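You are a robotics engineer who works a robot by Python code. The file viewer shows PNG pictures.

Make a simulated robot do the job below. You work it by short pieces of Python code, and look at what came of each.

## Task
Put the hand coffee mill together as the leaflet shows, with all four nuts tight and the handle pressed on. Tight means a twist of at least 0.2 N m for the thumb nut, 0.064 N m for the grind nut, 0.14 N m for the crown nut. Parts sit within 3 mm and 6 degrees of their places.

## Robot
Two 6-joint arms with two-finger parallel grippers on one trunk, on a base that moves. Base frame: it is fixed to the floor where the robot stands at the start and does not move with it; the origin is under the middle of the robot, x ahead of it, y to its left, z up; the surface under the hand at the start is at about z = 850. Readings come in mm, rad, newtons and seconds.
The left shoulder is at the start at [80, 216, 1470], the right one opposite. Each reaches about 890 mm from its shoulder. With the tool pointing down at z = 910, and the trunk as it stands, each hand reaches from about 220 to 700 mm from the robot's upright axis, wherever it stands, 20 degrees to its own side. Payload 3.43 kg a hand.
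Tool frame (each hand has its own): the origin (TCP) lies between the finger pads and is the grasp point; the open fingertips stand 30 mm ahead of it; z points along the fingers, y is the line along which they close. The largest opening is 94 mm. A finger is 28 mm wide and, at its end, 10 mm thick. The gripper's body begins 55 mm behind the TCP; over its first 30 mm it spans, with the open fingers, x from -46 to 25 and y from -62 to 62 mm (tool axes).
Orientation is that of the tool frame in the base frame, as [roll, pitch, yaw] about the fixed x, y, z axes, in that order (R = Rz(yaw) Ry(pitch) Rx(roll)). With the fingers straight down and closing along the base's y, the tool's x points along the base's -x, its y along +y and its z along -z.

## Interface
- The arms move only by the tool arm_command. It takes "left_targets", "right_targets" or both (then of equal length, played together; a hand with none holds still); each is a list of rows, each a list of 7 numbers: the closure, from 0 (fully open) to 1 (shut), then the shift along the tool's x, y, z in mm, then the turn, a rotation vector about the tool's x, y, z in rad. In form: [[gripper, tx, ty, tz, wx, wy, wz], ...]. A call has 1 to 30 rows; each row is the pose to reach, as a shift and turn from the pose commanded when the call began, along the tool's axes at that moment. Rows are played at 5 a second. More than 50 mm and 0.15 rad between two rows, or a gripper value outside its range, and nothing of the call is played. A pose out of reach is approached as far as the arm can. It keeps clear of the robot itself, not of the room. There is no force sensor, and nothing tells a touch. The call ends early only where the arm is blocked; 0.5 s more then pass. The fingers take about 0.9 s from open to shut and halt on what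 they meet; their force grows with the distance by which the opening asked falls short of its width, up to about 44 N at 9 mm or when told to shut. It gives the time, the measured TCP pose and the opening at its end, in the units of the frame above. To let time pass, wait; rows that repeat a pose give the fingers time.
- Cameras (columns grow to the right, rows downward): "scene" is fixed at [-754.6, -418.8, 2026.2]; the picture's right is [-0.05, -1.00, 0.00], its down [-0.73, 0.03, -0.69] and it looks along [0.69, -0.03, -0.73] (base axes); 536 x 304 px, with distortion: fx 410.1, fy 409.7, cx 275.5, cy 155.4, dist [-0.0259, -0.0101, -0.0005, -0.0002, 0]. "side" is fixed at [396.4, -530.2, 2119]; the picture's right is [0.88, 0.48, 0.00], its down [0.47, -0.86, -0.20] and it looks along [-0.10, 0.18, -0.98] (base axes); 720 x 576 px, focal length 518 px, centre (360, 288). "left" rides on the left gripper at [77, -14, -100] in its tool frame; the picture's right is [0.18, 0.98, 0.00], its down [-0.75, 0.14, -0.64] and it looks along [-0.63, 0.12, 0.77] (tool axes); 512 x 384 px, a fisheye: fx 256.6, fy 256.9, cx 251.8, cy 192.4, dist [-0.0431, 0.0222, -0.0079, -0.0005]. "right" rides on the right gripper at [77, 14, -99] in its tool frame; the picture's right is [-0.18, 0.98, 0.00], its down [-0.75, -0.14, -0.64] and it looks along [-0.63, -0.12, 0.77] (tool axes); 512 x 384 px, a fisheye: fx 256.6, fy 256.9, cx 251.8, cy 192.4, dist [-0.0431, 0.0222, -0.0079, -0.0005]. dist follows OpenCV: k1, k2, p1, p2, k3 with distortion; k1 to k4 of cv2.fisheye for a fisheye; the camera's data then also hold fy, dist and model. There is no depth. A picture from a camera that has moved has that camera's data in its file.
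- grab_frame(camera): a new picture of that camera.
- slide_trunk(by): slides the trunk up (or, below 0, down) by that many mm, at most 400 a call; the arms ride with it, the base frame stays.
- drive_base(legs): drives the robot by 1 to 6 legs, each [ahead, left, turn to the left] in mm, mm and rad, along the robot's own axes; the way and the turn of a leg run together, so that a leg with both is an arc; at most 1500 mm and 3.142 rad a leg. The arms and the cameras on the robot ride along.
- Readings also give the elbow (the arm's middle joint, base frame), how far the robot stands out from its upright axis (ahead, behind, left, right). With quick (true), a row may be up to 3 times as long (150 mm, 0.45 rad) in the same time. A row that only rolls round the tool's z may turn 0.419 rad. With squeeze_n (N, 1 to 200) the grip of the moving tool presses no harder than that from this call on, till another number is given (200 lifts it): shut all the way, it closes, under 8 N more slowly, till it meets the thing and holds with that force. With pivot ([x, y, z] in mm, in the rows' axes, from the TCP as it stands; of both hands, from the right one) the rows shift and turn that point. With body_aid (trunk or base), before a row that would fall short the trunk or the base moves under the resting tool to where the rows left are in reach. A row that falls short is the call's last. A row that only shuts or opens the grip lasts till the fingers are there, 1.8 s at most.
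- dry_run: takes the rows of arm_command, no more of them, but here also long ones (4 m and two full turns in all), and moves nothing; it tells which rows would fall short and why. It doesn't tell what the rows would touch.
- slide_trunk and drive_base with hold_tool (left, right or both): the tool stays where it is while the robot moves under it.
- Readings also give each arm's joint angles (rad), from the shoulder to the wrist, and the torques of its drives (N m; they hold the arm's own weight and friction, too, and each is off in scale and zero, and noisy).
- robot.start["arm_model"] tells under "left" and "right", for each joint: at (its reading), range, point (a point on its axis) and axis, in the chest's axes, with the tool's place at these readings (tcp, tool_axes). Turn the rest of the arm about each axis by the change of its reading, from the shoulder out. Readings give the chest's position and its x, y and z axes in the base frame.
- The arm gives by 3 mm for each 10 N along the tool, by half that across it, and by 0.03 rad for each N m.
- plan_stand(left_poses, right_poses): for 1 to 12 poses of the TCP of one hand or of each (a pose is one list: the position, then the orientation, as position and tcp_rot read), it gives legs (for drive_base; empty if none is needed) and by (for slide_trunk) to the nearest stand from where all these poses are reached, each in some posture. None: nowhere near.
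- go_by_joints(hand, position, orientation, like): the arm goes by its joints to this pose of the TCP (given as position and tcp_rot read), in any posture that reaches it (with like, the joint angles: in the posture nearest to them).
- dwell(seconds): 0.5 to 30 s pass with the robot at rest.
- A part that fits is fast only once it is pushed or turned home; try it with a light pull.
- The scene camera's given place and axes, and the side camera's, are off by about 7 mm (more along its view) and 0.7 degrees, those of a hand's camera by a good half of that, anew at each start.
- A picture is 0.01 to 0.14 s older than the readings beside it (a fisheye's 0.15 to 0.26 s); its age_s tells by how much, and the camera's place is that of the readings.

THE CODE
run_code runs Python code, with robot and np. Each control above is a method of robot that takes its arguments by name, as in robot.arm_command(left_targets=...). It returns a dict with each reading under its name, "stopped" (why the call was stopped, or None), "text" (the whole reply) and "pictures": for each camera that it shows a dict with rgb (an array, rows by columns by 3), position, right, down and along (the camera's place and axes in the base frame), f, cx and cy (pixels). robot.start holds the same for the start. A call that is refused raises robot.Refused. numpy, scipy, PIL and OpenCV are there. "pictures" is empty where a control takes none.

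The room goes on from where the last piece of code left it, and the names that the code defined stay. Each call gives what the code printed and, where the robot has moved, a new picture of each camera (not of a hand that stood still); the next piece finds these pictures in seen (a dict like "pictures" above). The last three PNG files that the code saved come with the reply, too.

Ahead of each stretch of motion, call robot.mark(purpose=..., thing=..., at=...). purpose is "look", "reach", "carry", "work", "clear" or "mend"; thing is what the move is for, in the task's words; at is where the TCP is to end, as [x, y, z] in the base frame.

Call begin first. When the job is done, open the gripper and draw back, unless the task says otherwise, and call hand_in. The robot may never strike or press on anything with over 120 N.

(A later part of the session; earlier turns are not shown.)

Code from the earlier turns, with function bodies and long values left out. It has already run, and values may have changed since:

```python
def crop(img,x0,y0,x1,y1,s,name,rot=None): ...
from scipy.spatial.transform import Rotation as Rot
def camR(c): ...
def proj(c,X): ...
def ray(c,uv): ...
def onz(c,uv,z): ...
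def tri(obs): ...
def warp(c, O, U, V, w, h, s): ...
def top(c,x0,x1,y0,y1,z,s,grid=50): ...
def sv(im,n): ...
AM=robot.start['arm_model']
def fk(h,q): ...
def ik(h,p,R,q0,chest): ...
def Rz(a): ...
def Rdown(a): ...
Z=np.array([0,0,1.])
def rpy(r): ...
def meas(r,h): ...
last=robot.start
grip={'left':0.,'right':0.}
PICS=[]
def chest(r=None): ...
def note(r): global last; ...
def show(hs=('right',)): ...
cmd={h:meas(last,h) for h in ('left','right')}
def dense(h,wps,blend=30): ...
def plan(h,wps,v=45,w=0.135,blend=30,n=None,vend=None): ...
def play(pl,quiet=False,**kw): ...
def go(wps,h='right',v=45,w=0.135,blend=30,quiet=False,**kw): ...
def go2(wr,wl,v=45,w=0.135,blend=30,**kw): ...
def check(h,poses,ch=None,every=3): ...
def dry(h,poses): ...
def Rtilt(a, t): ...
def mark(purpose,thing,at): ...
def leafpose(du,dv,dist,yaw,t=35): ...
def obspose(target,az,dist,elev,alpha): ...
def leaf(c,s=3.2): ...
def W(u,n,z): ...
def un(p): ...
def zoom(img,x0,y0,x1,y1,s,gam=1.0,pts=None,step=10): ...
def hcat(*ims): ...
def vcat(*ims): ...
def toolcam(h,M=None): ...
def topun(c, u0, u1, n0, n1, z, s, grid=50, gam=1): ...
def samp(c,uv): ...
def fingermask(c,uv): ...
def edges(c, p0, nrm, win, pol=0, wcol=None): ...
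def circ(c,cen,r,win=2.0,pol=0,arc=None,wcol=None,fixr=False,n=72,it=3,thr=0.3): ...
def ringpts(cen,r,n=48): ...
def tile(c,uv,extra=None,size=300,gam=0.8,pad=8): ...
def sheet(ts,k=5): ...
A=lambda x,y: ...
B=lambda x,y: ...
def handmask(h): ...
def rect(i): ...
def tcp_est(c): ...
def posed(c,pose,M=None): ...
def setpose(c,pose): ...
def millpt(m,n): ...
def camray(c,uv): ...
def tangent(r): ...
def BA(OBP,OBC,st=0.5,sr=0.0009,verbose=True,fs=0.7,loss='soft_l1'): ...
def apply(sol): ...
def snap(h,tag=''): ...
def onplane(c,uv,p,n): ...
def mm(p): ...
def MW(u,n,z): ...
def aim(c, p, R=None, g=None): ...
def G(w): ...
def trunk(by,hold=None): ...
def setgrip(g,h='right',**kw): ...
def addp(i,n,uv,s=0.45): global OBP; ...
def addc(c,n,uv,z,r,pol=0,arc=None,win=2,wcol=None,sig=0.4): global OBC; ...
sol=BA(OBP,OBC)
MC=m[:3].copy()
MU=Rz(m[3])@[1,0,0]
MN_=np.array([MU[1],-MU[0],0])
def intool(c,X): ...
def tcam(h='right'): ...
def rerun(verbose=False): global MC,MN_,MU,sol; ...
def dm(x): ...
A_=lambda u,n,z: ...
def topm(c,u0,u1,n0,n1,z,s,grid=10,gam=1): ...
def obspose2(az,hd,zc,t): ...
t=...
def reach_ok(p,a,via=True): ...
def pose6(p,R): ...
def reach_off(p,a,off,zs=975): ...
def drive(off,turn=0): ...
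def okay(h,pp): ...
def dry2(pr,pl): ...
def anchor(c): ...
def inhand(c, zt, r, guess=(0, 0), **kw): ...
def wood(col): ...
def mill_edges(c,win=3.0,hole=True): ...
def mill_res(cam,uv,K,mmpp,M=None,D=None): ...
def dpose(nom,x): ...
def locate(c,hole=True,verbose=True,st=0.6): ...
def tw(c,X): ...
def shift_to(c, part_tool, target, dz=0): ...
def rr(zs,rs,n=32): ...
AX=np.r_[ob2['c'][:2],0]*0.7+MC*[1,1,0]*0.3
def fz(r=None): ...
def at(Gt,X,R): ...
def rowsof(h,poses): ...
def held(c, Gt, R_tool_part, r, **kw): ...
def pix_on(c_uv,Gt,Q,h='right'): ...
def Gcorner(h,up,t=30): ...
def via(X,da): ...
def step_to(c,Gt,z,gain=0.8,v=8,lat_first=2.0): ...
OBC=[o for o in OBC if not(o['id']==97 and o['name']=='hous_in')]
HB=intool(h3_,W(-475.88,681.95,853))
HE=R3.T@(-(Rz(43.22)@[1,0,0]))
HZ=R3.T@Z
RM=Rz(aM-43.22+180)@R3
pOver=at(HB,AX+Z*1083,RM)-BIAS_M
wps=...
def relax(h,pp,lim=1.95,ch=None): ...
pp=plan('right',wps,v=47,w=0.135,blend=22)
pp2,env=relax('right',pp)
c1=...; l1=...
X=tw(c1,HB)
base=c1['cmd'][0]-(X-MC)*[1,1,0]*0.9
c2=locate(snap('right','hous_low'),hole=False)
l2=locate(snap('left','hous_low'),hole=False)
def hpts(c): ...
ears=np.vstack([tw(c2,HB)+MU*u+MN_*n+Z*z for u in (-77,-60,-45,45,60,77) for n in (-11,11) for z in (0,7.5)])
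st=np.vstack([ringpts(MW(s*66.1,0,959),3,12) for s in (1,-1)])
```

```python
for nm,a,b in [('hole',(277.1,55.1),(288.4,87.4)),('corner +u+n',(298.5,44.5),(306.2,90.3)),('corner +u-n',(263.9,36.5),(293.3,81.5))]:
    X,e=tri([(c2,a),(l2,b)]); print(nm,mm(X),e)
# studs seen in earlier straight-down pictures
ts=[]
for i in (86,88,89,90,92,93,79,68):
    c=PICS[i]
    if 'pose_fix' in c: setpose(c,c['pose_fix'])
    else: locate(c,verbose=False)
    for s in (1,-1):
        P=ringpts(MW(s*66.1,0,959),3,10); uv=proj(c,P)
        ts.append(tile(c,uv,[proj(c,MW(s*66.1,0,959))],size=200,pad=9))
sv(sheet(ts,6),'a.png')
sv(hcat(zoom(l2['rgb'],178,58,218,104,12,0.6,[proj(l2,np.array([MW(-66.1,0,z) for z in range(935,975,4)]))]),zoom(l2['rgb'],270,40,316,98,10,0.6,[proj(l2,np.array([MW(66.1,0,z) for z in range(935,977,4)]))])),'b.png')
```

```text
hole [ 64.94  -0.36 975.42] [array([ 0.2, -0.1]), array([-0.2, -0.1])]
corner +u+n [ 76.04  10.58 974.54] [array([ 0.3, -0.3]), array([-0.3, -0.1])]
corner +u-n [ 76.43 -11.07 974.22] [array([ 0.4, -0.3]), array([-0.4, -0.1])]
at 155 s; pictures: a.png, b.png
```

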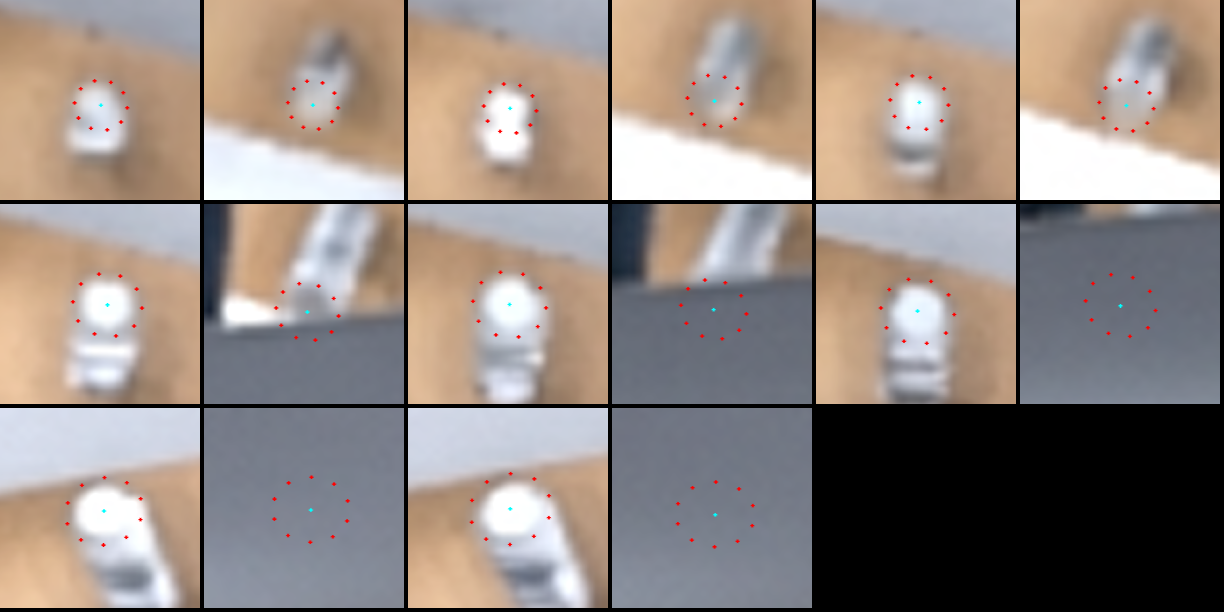

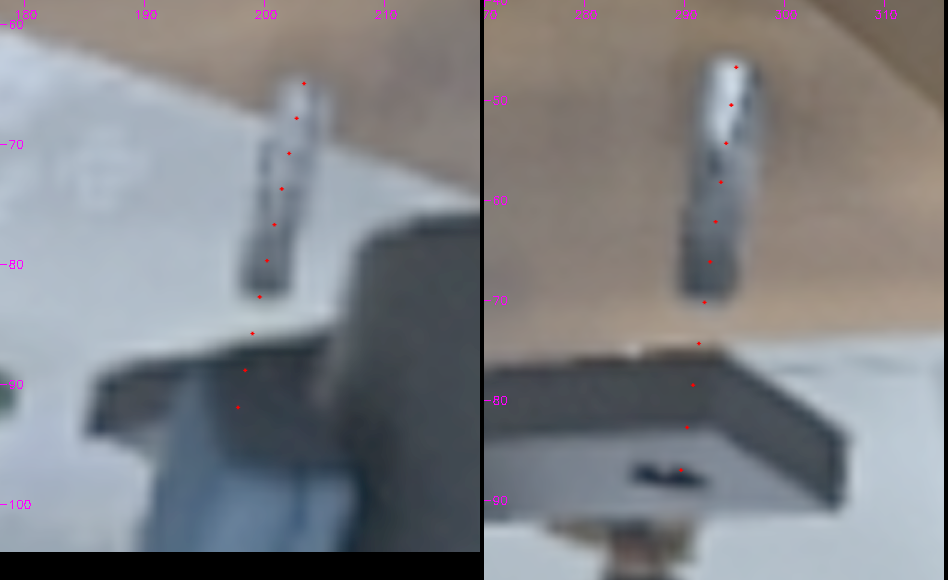

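```python
HB2=HB+HZ*3.3-HE*0.2     # true underside centre
AXs=AX.copy(); AX=MC*[1,1,0]
c3=step_to(c2,HB2,961.5,gain=1.0,v=6)
print(mm(tw(c3,HB2+66*HE)),mm(tw(c3,HB2-66*HE)))
l3=locate(snap('left','hous_low2'),hole=False)
st=np.vstack([ringpts(MW(s*66.0,0,959),2.5,12) for s in (1,-1)])
sv(hcat(zoom(c3['rgb'],255,35,300,80,10,0.7,[proj(c3,st)]),zoom(l3['rgb'],178,48,218,94,10,0.6,[proj(l3,np.array([MW(-66.1,0,z) for z in range(935,975,4)]))]),zoom(l3['rgb'],270,40,316,90,9,0.6,[proj(l3,np.array([MW(66.1,0,z) for z in range(935,977,4)]))])),'a.png')
```

```text
at [  0.7   -0.72 962.85] dT [ 0.83  1.03  0.06  0.01  0.13  0.15 -0.06] raw z 961.6
[ 66.7   -0.87 962.86] [-65.3   -0.56 962.84]
106 left dp [ 0.27 -1.38 -0.08] dr [ 0.04  0.06 -0.01] n [45 24 12 47  0] med [0.01, -0.01, 0.53, 0.13, None] mad 0.19
at 156 s; pictures: scene, right, side, a.png
```

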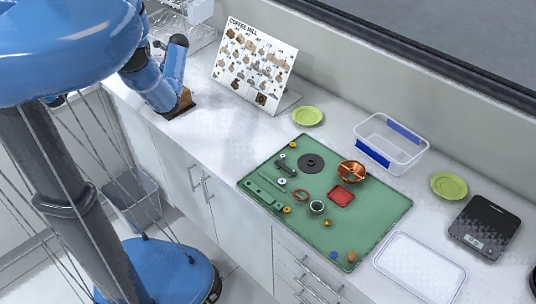

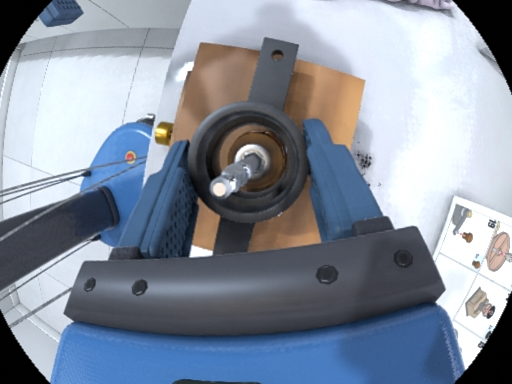

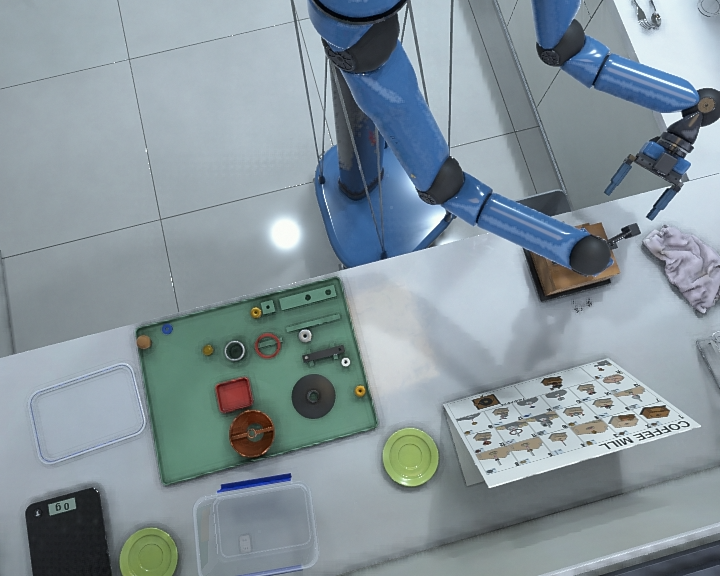

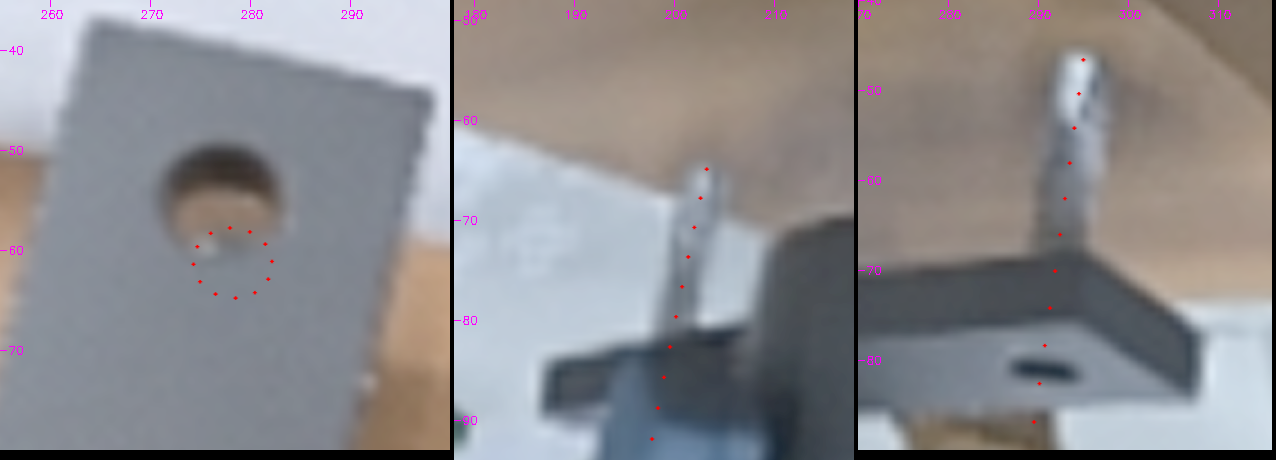

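```python
T0=fz()
c4=step_to(c3,HB2,956.8,gain=0.7,v=4,lat_first=1.0)
print(mm(tw(c4,HB2+66*HE)),mm(tw(c4,HB2-66*HE)))
l4=locate(snap('left','hous_in1'),hole=False)
sv(hcat(zoom(c4['rgb'],255,35,300,80,10,0.7,[proj(c4,st)]),zoom(l4['rgb'],178,48,218,94,10,0.6,[proj(l4,np.array([MW(-66.1,0,z) for z in range(935,975,4)]))]),zoom(l4['rgb'],270,40,316,90,9,0.6,[proj(l4,np.array([MW(66.1,0,z) for z in range(935,977,4)]))])),'a.png')
```

```text
at [ -0.2    0.33 957.3 ] dT [-0.09 -0.68  0.02  0.12  0.01  0.05  0.  ] raw z 957.3
[ 65.79   0.21 957.2 ] [-66.2    0.44 957.39]
108 left dp [ 0.29 -1.26  0.11] dr [ 0.04  0.04 -0.01] n [46 24  9 47  0] med [0.05, 0.03, 0.69, 0.15, None] mad 0.21
at 157 s; pictures: scene, right, side, a.png
```

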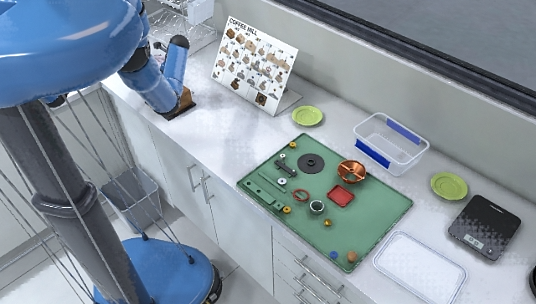

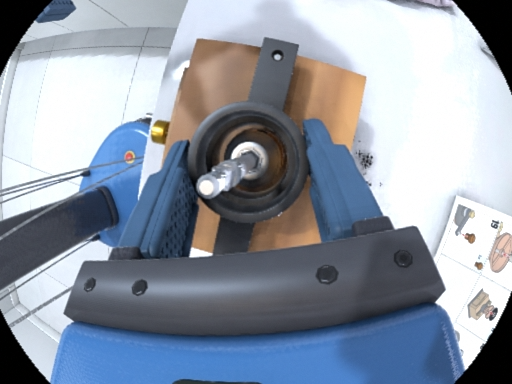

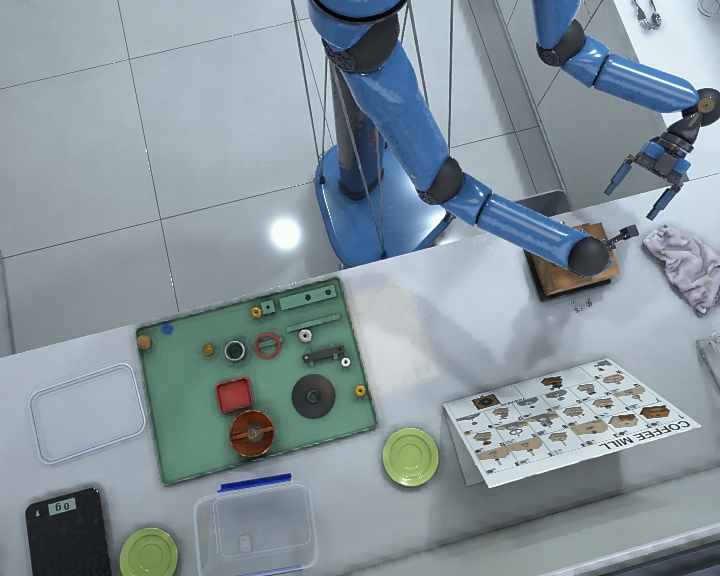

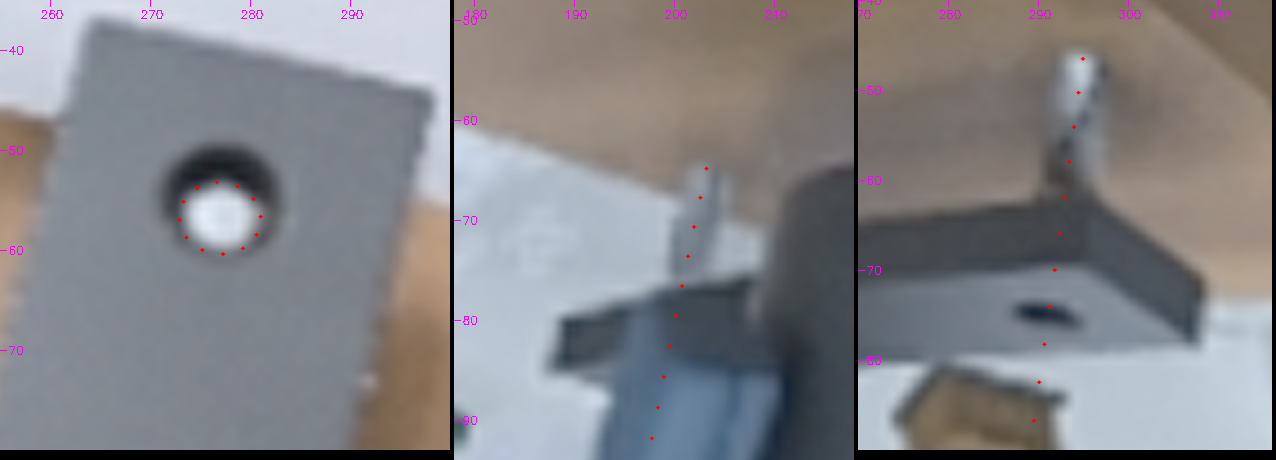

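```python
print(intool(c4,AX+Z*(1063+22.5)))
c5=step_to(c4,HB2,935.0,gain=0.3,v=8,lat_first=3)
l5=locate(snap('left','hous_home'),hole=False)
sv(hcat(zoom(c5['rgb'],170,20,350,260,3,0.7,[proj(c5,st)]),zoom(l5['rgb'],178,30,320,110,5,0.6,[proj(l5,st)])),'a.png')
```

```text
[ 51.82  -0.33 -69.69]
at [  0.83   0.52 934.74] dT [-0.16 -5.06 -0.06 -3.2  -0.6  -0.34 -0.15] raw z 938.3
110 left dp [ 0.57 -1.74 -1.05] dr [ 0.09  0.11 -0.01] n [38 20 22 47  0] med [0.03, -0.07, 0.54, 0.21, None] mad 0.24
at 158 s; pictures: scene, right, side, a.png
```

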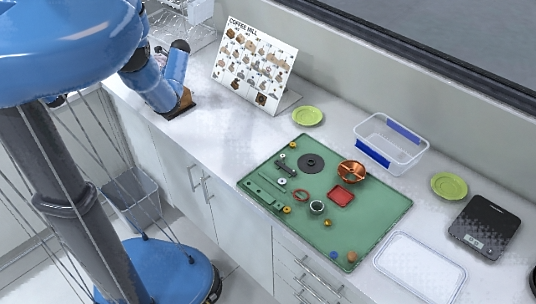

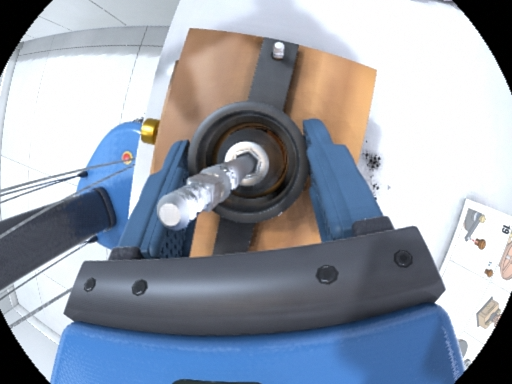

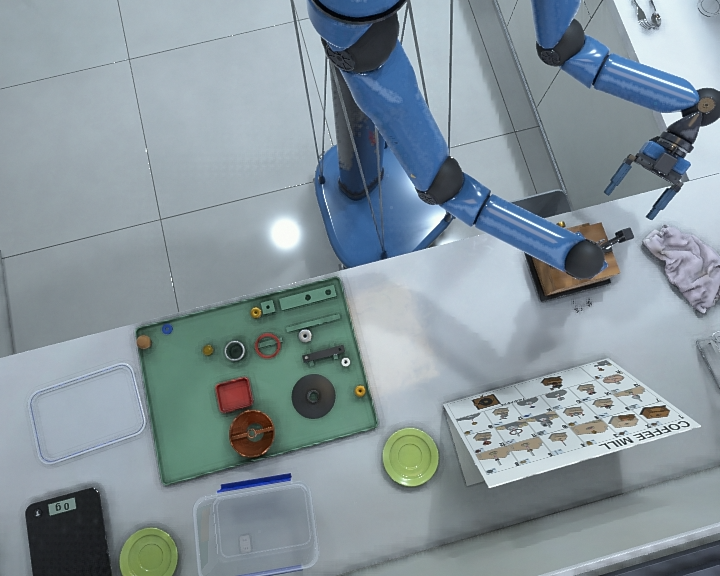

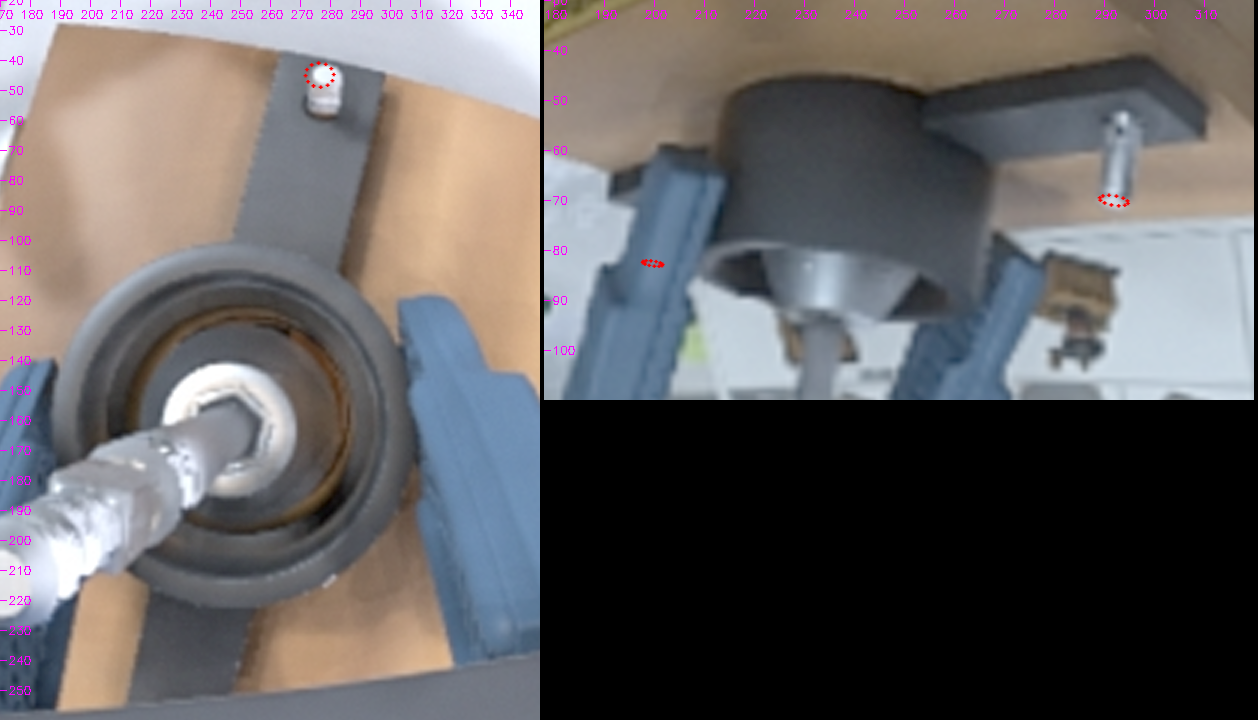

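```python
setpose(l5,l3['pose'])
def zfrom(c,uv,xy):
    d=ray(c,np.array(uv,float)); t=((np.asarray(xy)-c['position'])[:2]@d[:2])/(d[:2]@d[:2]); X=c['position']+d*t; return mm(X)
print(zfrom(l5,(297.6,41.2),MW(77,-11,0)),zfrom(l5,(296.7,47.6),MW(77,-11,0)),zfrom(l5,(293.4,53.3),MW(66,0,0)),zfrom(l5,(310.3,57.5),MW(77,11,0)))
print(zfrom(l3,(294.9,68),MW(77,-11.7,0)),zfrom(l3,(294.2,75.3),MW(77,-11.7,0)))
E=np.array([MW(u,n,z) for u in (77,-77) for n in (-11,11) for z in (935.2,941.2)])
sv(zoom(l5['rgb'],178,30,320,110,8,0.5,[proj(l5,E),proj(l5,ringpts(MC,30)),proj(l5,ringpts(MC+Z*33,30))]),'a.png')
print(last['right_position'],cmd['right'][0])
```

```text
[ 76.27 -11.51 936.69] [ 76.22 -11.55 943.13] [ 65.57  -0.31 942.17] [ 76.54  10.72 942.4 ]
[ 77.12 -11.62 962.62] [ 77.3  -11.49 969.17]
[694.7, -7.3, 980.7] [694.93  -7.45 978.35]
at 158 s; pictures: a.png
```

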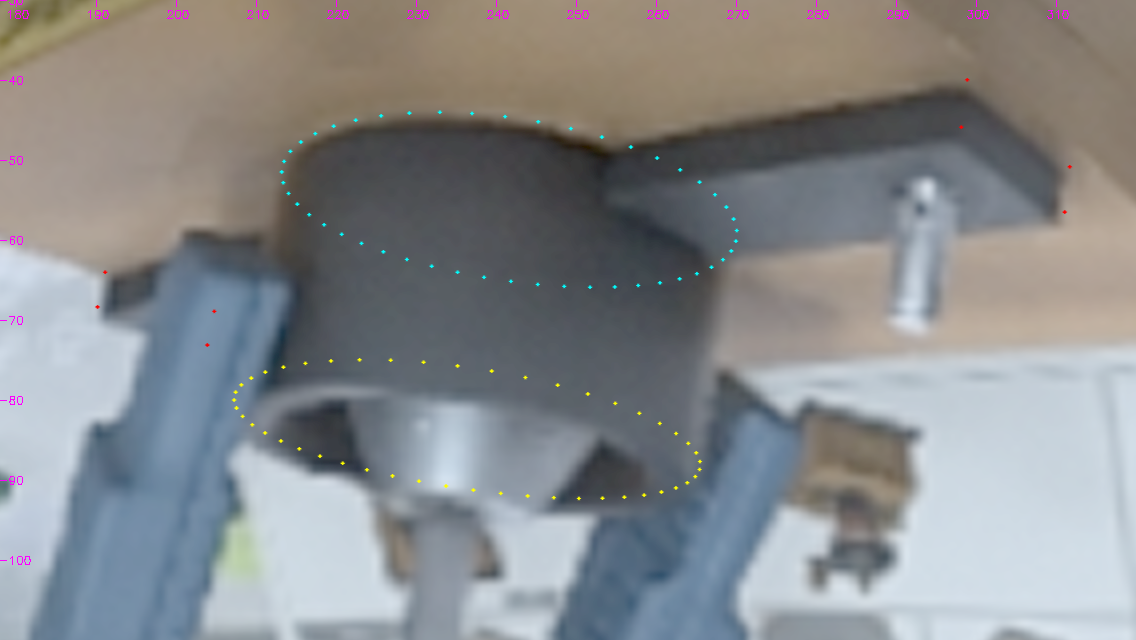

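```python
a=zoom(PICS[68]['rgb'],*(lambda m:(m[0]-20,m[1]-15,m[0]+20,m[1]+35))(proj(PICS[68],MW(66,0,959)).astype(int)),9,1.2,[proj(PICS[68],np.array([MW(63.5,0,z) for z in range(935,960,4)]))])
b=zoom(l2['rgb'],280,40,306,76,12,1.0,[proj(l2,np.array([MW(69,3,z) for z in range(935,960,4)]))])
nA=sol['C']['nutAh'][:3]; nB=sol['C']['nutBh'][:3]
ts=[]
for c in PICS:
    if c['cam']=='right':
        for P in (nA,nB):
            uv=proj(c,P); dist=np.linalg.norm(P-c['position'])
            if 20<uv[0]<490 and 15<uv[1]<240 and dist<230: ts.append((dist,c['id'],uv))
ts.sort(key=lambda t:t[0]); print([(round(t[0]),t[1]) for t in ts])
tt=[zoom(PICS[i]['rgb'],uv[0]-30,uv[1]-30,uv[0]+30,uv[1]+30,4,0.8,step=0) for d_,i,uv in ts[:10]]
sv(hcat(a,b),'a.png'); sv(sheet(tt,5),'b.png')
t=tcam()
for uv in [(83,262),(417,226),(65,313),(445,291),(73,322),(437,305),(52,370),(465,355)]:
    print(uv,onplane(t,np.array(uv,float),np.array([25.,0,0]),np.array([1.,0,0])).round(1),onplane(t,np.array(uv,float),np.array([0,0,-55.]),np.array([0,0,1.])).round(1))
sv(hcat(zoom(l5['rgb'],150,50,330,260,3,0.6),zoom(l1['rgb'],120,90,330,300,3,0.6)),'c.png')
```

```text
[(182, 85), (186, 81), (198, 44), (198, 43), (199, 45), (215, 59), (215, 60)]
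Traceback (most recent call last):
  File "code102", line 13, in <module>
    t=tcam()
  File "code23", line 4, in tcam
    def tcam(h='right'): return toolcam(h,MOUNT[h])
                                ~~~~~~~^^^^^^^^^^^^
  File "code13", line 31, in toolcam
    t,R=M or CAM0[h]; c=dict(P[h]); c.update(position=t,right=R[:,0],down=R[:,1],along=R[:,2]); return c
                             ~^^^
IndexError: only integers, slices (`:`), ellipsis (`...`), numpy.newaxis (`None`) and integer or boolean arrays are valid indices
at 158 s; pictures: a.png, b.png
```

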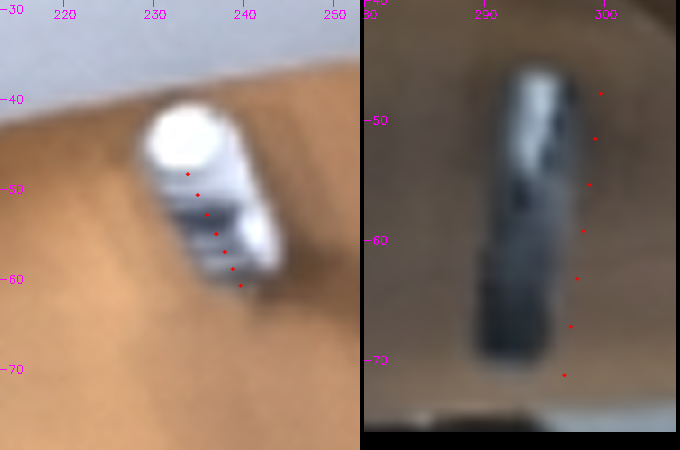

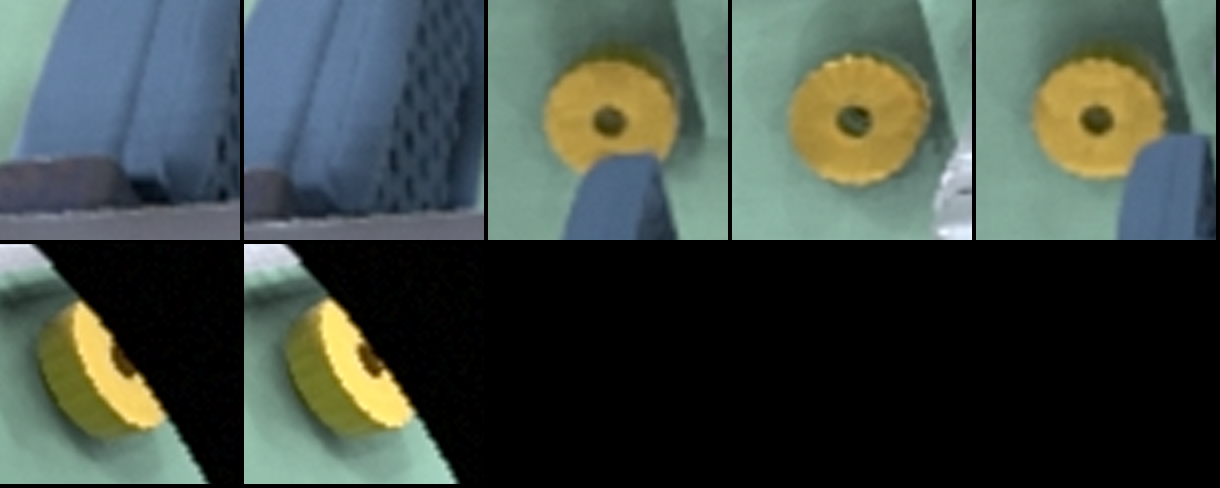

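```python
P=robot.start['pictures']
import types,dis
used=set()
for k,f in list(globals().items()):
    if isinstance(f,types.FunctionType) and f.__globals__ is globals():
        def walk(co):
            for ins in dis.get_instructions(co):
                if ins.opname=='LOAD_GLOBAL': used.add(ins.argval)
            for c_ in co.co_consts:
                if isinstance(c_,types.CodeType): walk(c_)
        walk(f.__code__)
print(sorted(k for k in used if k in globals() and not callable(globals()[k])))
t=tcam()
for uv in [(83,262),(417,226),(65,313),(445,291),(73,322),(437,305),(52,370),(465,355)]:
    print(uv,onplane(t,np.array(uv,float),np.array([25.,0,0]),np.array([1.,0,0])).round(1),onplane(t,np.array(uv,float),np.array([0,0,-55.]),np.array([0,0,1.])).round(1))
def box(x0,x1,y0,y1,z0,z1,n=8):
    out=[]
    for s in np.linspace(0,1,n):
        for y in (y0,y1):
            for z in (z0,z1): out.append([x0+(x1-x0)*s,y,z])
        for x in (x0,x1):
            for z in (z0,z1): out.append([x,y0+(y1-y0)*s,z])
    return np.array(out)
B=box(-46,25,-62,62,-55,-85)
l1_=PICS[102]; print(l1_['tag'])
sv(hcat(zoom(l5['rgb'],150,50,330,260,3.5,0.6,[proj(l5,tw(c5,B))]),zoom(l5['rgb'],150,50,330,260,3.5,0.6)),'a.png')
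sv(hcat(zoom(l1_['rgb'],120,130,330,280,3,0.6,[proj(l1_,tw(c1,B))]),zoom(l1_['rgb'],120,130,330,280,3,0.6)),'b.png')
```

```text
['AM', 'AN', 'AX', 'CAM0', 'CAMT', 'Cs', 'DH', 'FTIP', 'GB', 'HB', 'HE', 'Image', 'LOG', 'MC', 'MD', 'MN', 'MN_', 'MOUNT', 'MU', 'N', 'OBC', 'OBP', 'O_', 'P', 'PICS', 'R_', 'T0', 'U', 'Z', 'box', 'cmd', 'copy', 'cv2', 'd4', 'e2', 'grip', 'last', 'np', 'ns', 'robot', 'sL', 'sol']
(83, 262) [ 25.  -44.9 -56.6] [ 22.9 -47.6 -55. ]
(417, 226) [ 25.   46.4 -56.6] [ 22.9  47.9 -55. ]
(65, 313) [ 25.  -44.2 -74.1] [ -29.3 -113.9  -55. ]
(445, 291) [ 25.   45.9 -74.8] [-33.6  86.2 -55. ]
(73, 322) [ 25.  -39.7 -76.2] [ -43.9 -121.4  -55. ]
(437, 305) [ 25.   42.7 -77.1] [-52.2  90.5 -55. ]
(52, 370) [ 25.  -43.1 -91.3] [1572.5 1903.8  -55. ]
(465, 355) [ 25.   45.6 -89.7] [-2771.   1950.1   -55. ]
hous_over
at 158 s; pictures: a.png, b.png
```

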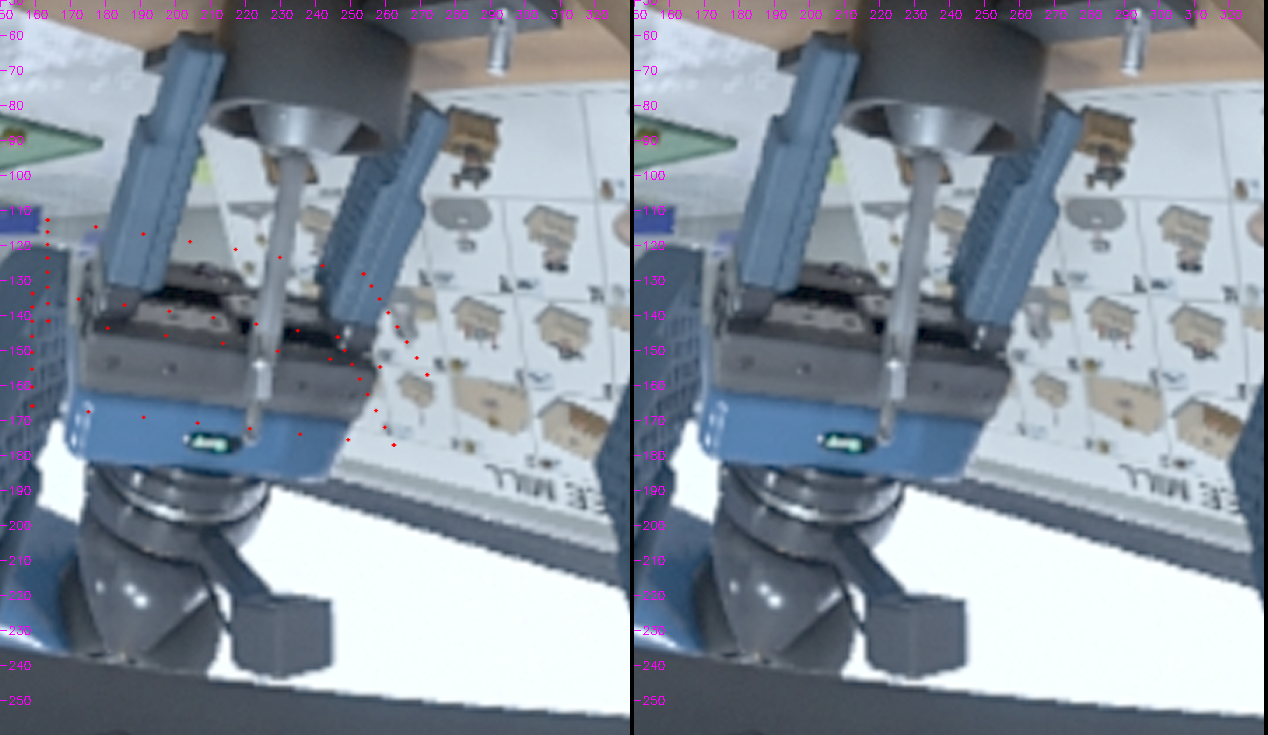

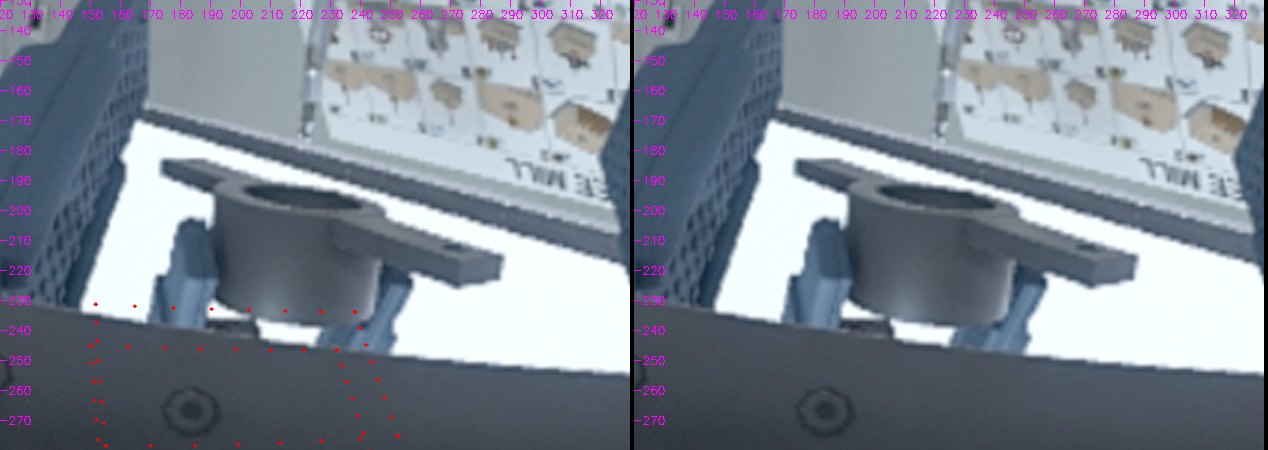

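```python
def boxpts(x0,x1,y0,y1,z0,z1,n=8):
    out=[]
    for s in np.linspace(0,1,n):
        for y in (y0,y1):
            for z in (z0,z1): out.append([x0+(x1-x0)*s,y,z])
        for x in (x0,x1):
            for z in (z0,z1): out.append([x,y0+(y1-y0)*s,z])
    return np.array(out)
ts=[]
for li,ri in [(16,15),(22,21),(24,23),(27,26),(29,28),(35,34),(37,36),(39,38),(42,41),(47,46),(49,48),(54,53),(56,55),(67,66),(80,79)]:
    l_,r_=PICS[li],PICS[ri]
    if 'pose' not in r_ or 'pose' not in l_: continue
    cen=proj(l_,tw(r_,[0,0,-65])); vd=intool(r_,l_['position'])-np.array([0,0,-65]); print(li,cen.round(),vd.round())
    if 0<cen[0]<512 and 0<cen[1]<250: ts.append(zoom(l_['rgb'],cen[0]-70,cen[1]-70,cen[0]+70,cen[1]+70,2.4,0.6,[proj(l_,tw(r_,boxpts(-46,25,-48,48,-55,-85,5)))],step=0))
sv(sheet(ts,4),'a.png')
sd=robot.grab_frame(camera='side')['pictures']['side']
sv(zoom(sd['rgb'],590,100,720,230,7,0.7),'b.png')
```

```text
16 [125. 183.] [1254. -187.   20.]
22 [103. 150.] [-262.   44.  -24.]
24 [130. 153.] [-261.   75.  -26.]
27 [182. 160.] [-262.  139.  -29.]
29 [184. 150.] [-233.  125.  -37.]
35 [222. 163.] [-232.  109.   11.]
37 [225. 158.] [-233.  112.    5.]
39 [227. 145.] [-232.  112.   -8.]
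42 [223. 174.] [-233.  113.   24.]
47 [214. 225.] [-193.  175.   78.]
49 [217. 225.] [-188.  174.   76.]
54 [218. 208.] [-189.  174.   58.]
56 [219. 207.] [-189.  174.   56.]
67 [206. 144.] [ 207. -168.  104.]
80 [204. 148.] [ 203. -168.  116.]
at 158 s; pictures: a.png, b.png
```

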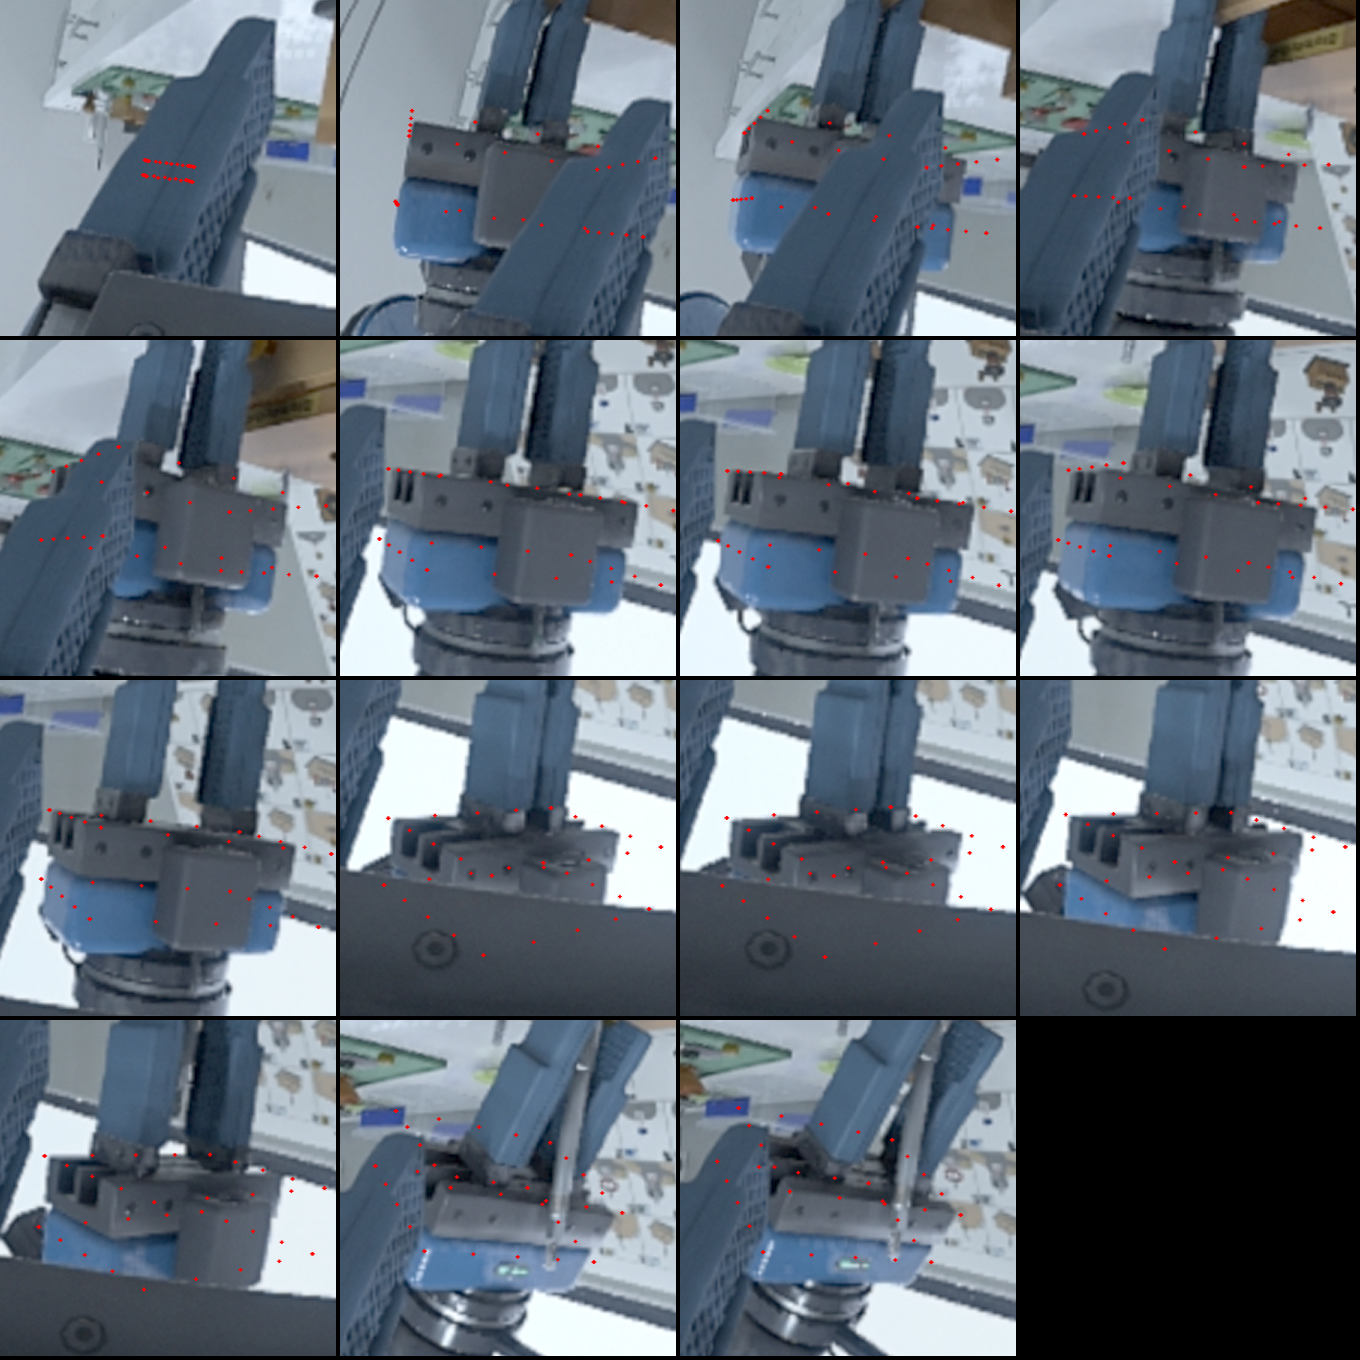

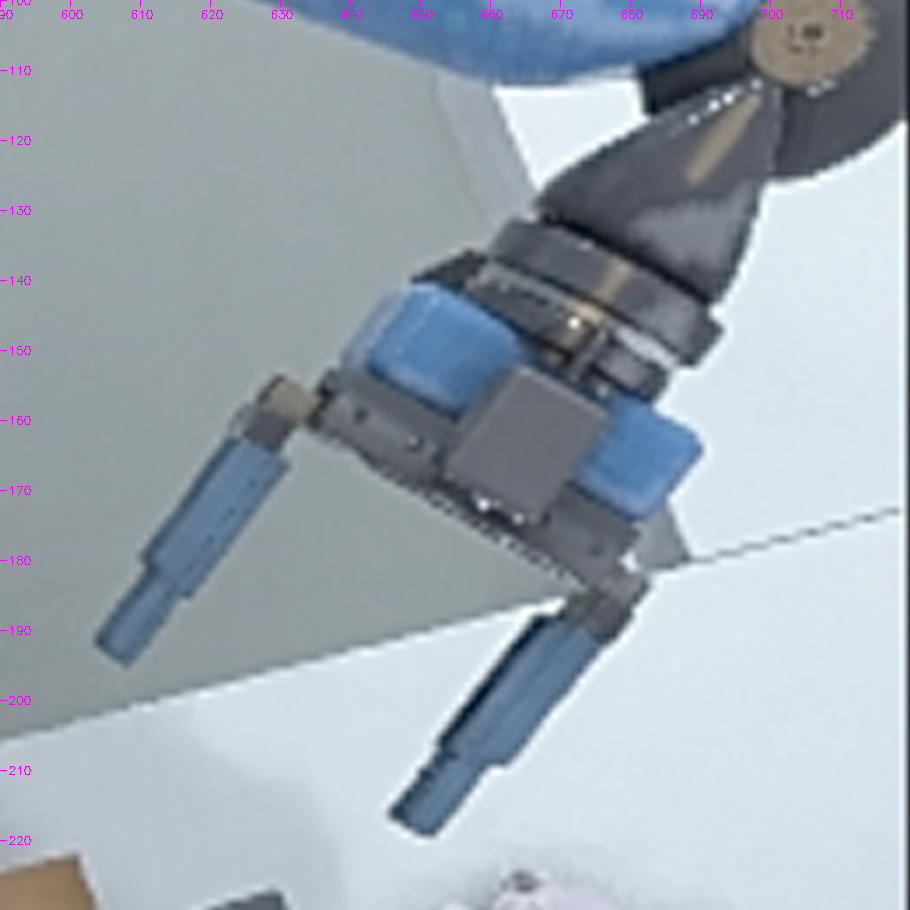

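```python
AX=AXs.copy()
# camera block corners, taken at the camera's own distance
cw=tw(c5,[74,14,-95]); nrm=(cw-l5['position']); nrm/=np.linalg.norm(nrm)
for uv in [(216,222),(245,222),(229,220),(216,240),(245,240),(230,243)]:
    print(uv,intool(c5,onplane(l5,np.array(uv,float),cw,nrm)).round())
print(proj(l5,tw(c5,[[77,14,-99],[70.7,14.45,-90.2]])))
p0,R0=cmd['right']; d=Rz(-114)@[1,0,0]
RN=Rdown(43); pN=nB*[1,1,0]+Z*(869.8+30+26)
gs=grip['right']; grip['right']=G(76)
wps=[(p0+d*26+Z*40,R0,G(76)),(p0+d*110+Z*52,Rtilt(-106,-22),G(70)),(W(200,575,1005),Rtilt(-50,0),G(52)),(W(10,630,965),Rdown(20),G(44)),(pN,RN,G(44))]
pp=plan('right',wps,v=42,w=0.135,blend=20); pp,env=relax('right',pp); print(len(pp),env)
ok=okay('right',pp); grip['right']=gs
if ok:
    mark('clear','housing',p0+d*26+Z*40)
    setgrip(G(76),quiet=True)
    mark('reach','thumb nut',pN-Z*35)
    play({'right':pp})
    n1=snap('right','nutB_hover'); l6=locate(snap('left','hous_done'),hole=False)
    o=circ(n1,nB,13.3,2); oh=circ(n1,nB,3.2,1.5); print(un(o['c']),o['r'],un(oh['c']),oh['r'])
    sv(hcat(tile(n1,o['uv'],[oh['uv']],size=400,pad=20),zoom(l6['rgb'],178,30,320,110,5,0.6)),'a.png')
```

```text
(216, 222) [  79.   -2. -109.]
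(245, 222) [  86.   26. -100.]
(229, 220) [  80.   11. -104.]
(216, 240) [  92.   -1. -122.]
(245, 240) [  99.   27. -113.]
(230, 243) [  98.   13. -120.]
[[232.63 214.47]
 [234.14 204.07]]
24 [0.  0.  0.  0.  0.6 1.8 3.  4.  3.  2.  0.8 0.  0.  0.  0.  0.  0.  0.  0.  0.  0.  0.  0.  0. ]
right t 164.4 p [ 390.3 -523.2  922.4] err [-1.56  0.43 -3.4 ] rot err [-0.02 -0.02  0.12] w 44.9 q [ 0.81  0.44  0.    1.16  0.   -1.59 -1.82] chest z 1469.2 stop None
112 left dp [ 0.04 -1.95 -0.71] dr [ 0.09  0.1  -0.03] n [37 19 27 47  0] med [0.08, -0.06, 0.4, 0.07, None] mad 0.20
[-67.99 649.96 869.77] 13.987741527463312 [-66.76 650.92 869.77] 3.025004788287132
at 164 s; pictures: scene, right, side, a.png
```

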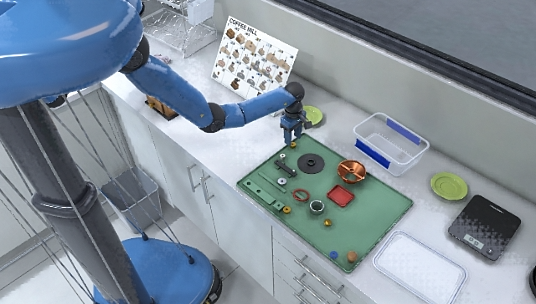

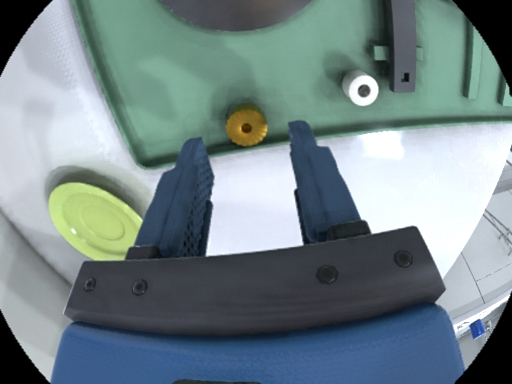

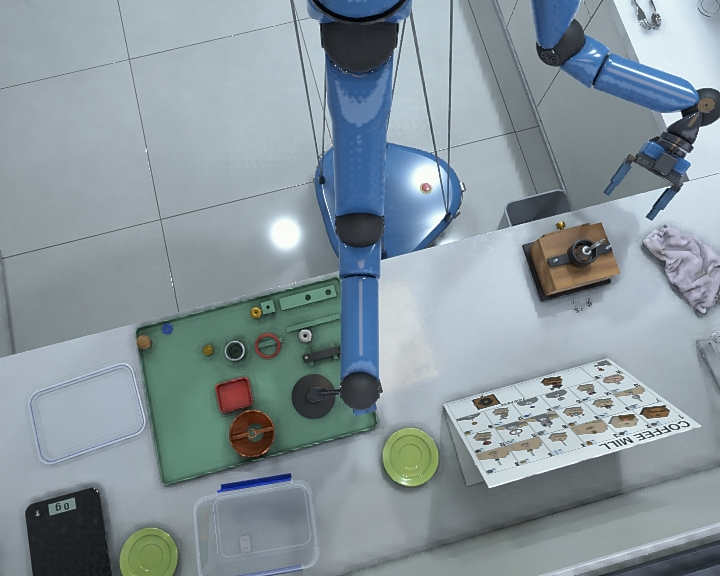

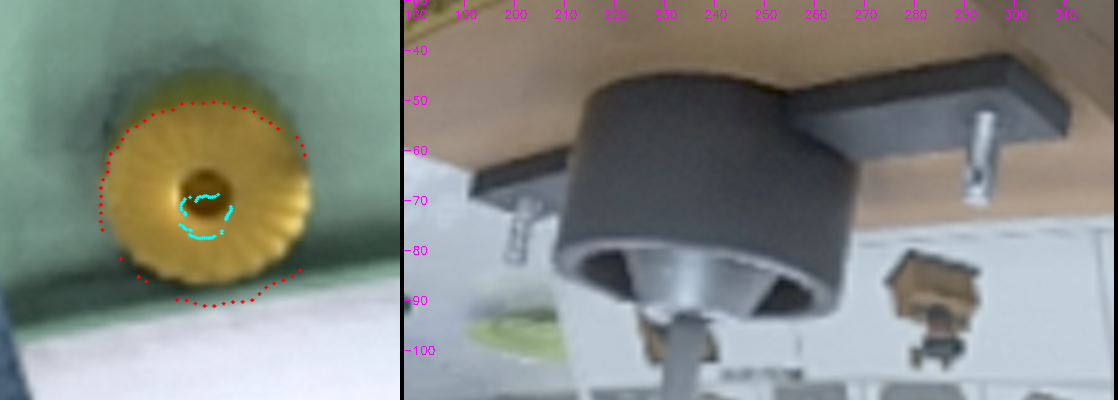

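```python
print([(o['id'],o['name']) for o in OBC if 'nut' in o['name']])
t_=addc(n1,'nutBh',np.array([246.6,128.3]),869.8,3.1,win=1.3)
rerun(); 
for k in ('nutAh','nutBh','white','crankh','lid'): print(k,un(sol['C'][k][:3]),sol['C'][k][3])
nB=sol['C']['nutBh'][:3].copy(); print(mm(AX),MC, un(n1['pose'][0]), un(tcp_est(n1)[0]))
o=circ(n1,nB,13.0,1.2,wcol=np.array([1,0,-1.]),arc=[(-60,150)]); print(un(o['c']),o['r'],o['rms'])
sv(hcat(t_,tile(n1,proj(n1,ringpts(nB,13)),[o['uv'],proj(n1,ringpts(nB-Z*10,13)),proj(n1,ringpts(nB*[1,1,0]+Z*853.5,13,24))],size=600,pad=20)),'a.png')
```

```text
[(0, 'nutBh'), (12, 'nutBh'), (4, 'gnuth'), (12, 'gnuth'), (30, 'gnuth'), (43, 'nutAh'), (13, 'nutAh'), (43, 'gnuth'), (44, 'nutAh'), (44, 'gnuth'), (57, 'nutBh'), (69, 'gnuth'), (81, 'gnuth')]
111 nutBh [-69.86 650.25 869.8 ] 3.32 0.08 72
cost 213.41528382427038 1486
right [-6.25  0.3   9.31] [-0.14 -0.4  -0.24] sd [0.25 0.2  0.52] [0.04 0.06 0.05]
left [ 1.28 -1.38  1.78] [-0.84 -0.78 -0.15] sd [0.42 0.36 0.6 ] [0.06 0.07 0.07]
finger [13.71  0.88 -0.51] [0.19 0.23 0.46]
mill [697.99   2.04 935.22  43.12  79.85  64.5   66.12  24.03] [0.3  0.37 0.42 0.12 0.24 0.24 0.27 0.31]
nutAh [-268.47  405.18  870.15] 3.2985903814381707
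nutBh [-66.54 651.54 868.73] 3.2290324037757507
white [-83.02 575.68 872.95] 10.241386023631415
crankh [-89.36 541.84 867.98] 3.1585815767630425
lid [-176.8   634.09  854.88] 53.447813854241616
[0.01 0.27 0.  ] [697.99   2.04 935.22] [-64.61 650.26 923.02] [-66.85 649.22 922.48]
Traceback (most recent call last):
  File "code106", line 6, in <module>
    o=circ(n1,nB,13.0,1.2,wcol=np.array([1,0,-1.]),arc=[(-60,150)]); print(un(o['c']),o['r'],o['rms'])
  File "code15", line 29, in circ
    ok&=st>thr*np.percentile(st[ok],75)
               ~~~~~~~~~~~~~^^^^^^^^^^^
IndexError: index -1 is out of bounds for axis 0 with size 0
at 164 s; pictures: none, as the robot has not moved
```

```python
aM=np.degrees(np.arctan2(MU[1],MU[0]))
sv(hcat(tile(n1,proj(n1,ringpts(nB,13)),[proj(n1,ringpts(nB,3.2,12)),proj(n1,ringpts(nB-Z*10,13)),proj(n1,ringpts(nB*[1,1,0]+Z*853.5,13,24))],size=600,pad=20),tile(n1,proj(n1,ringpts(nB,13,4)),size=600,pad=20,gam=0.5)),'a.png')
```

```text
at 164 s; pictures: a.png
```

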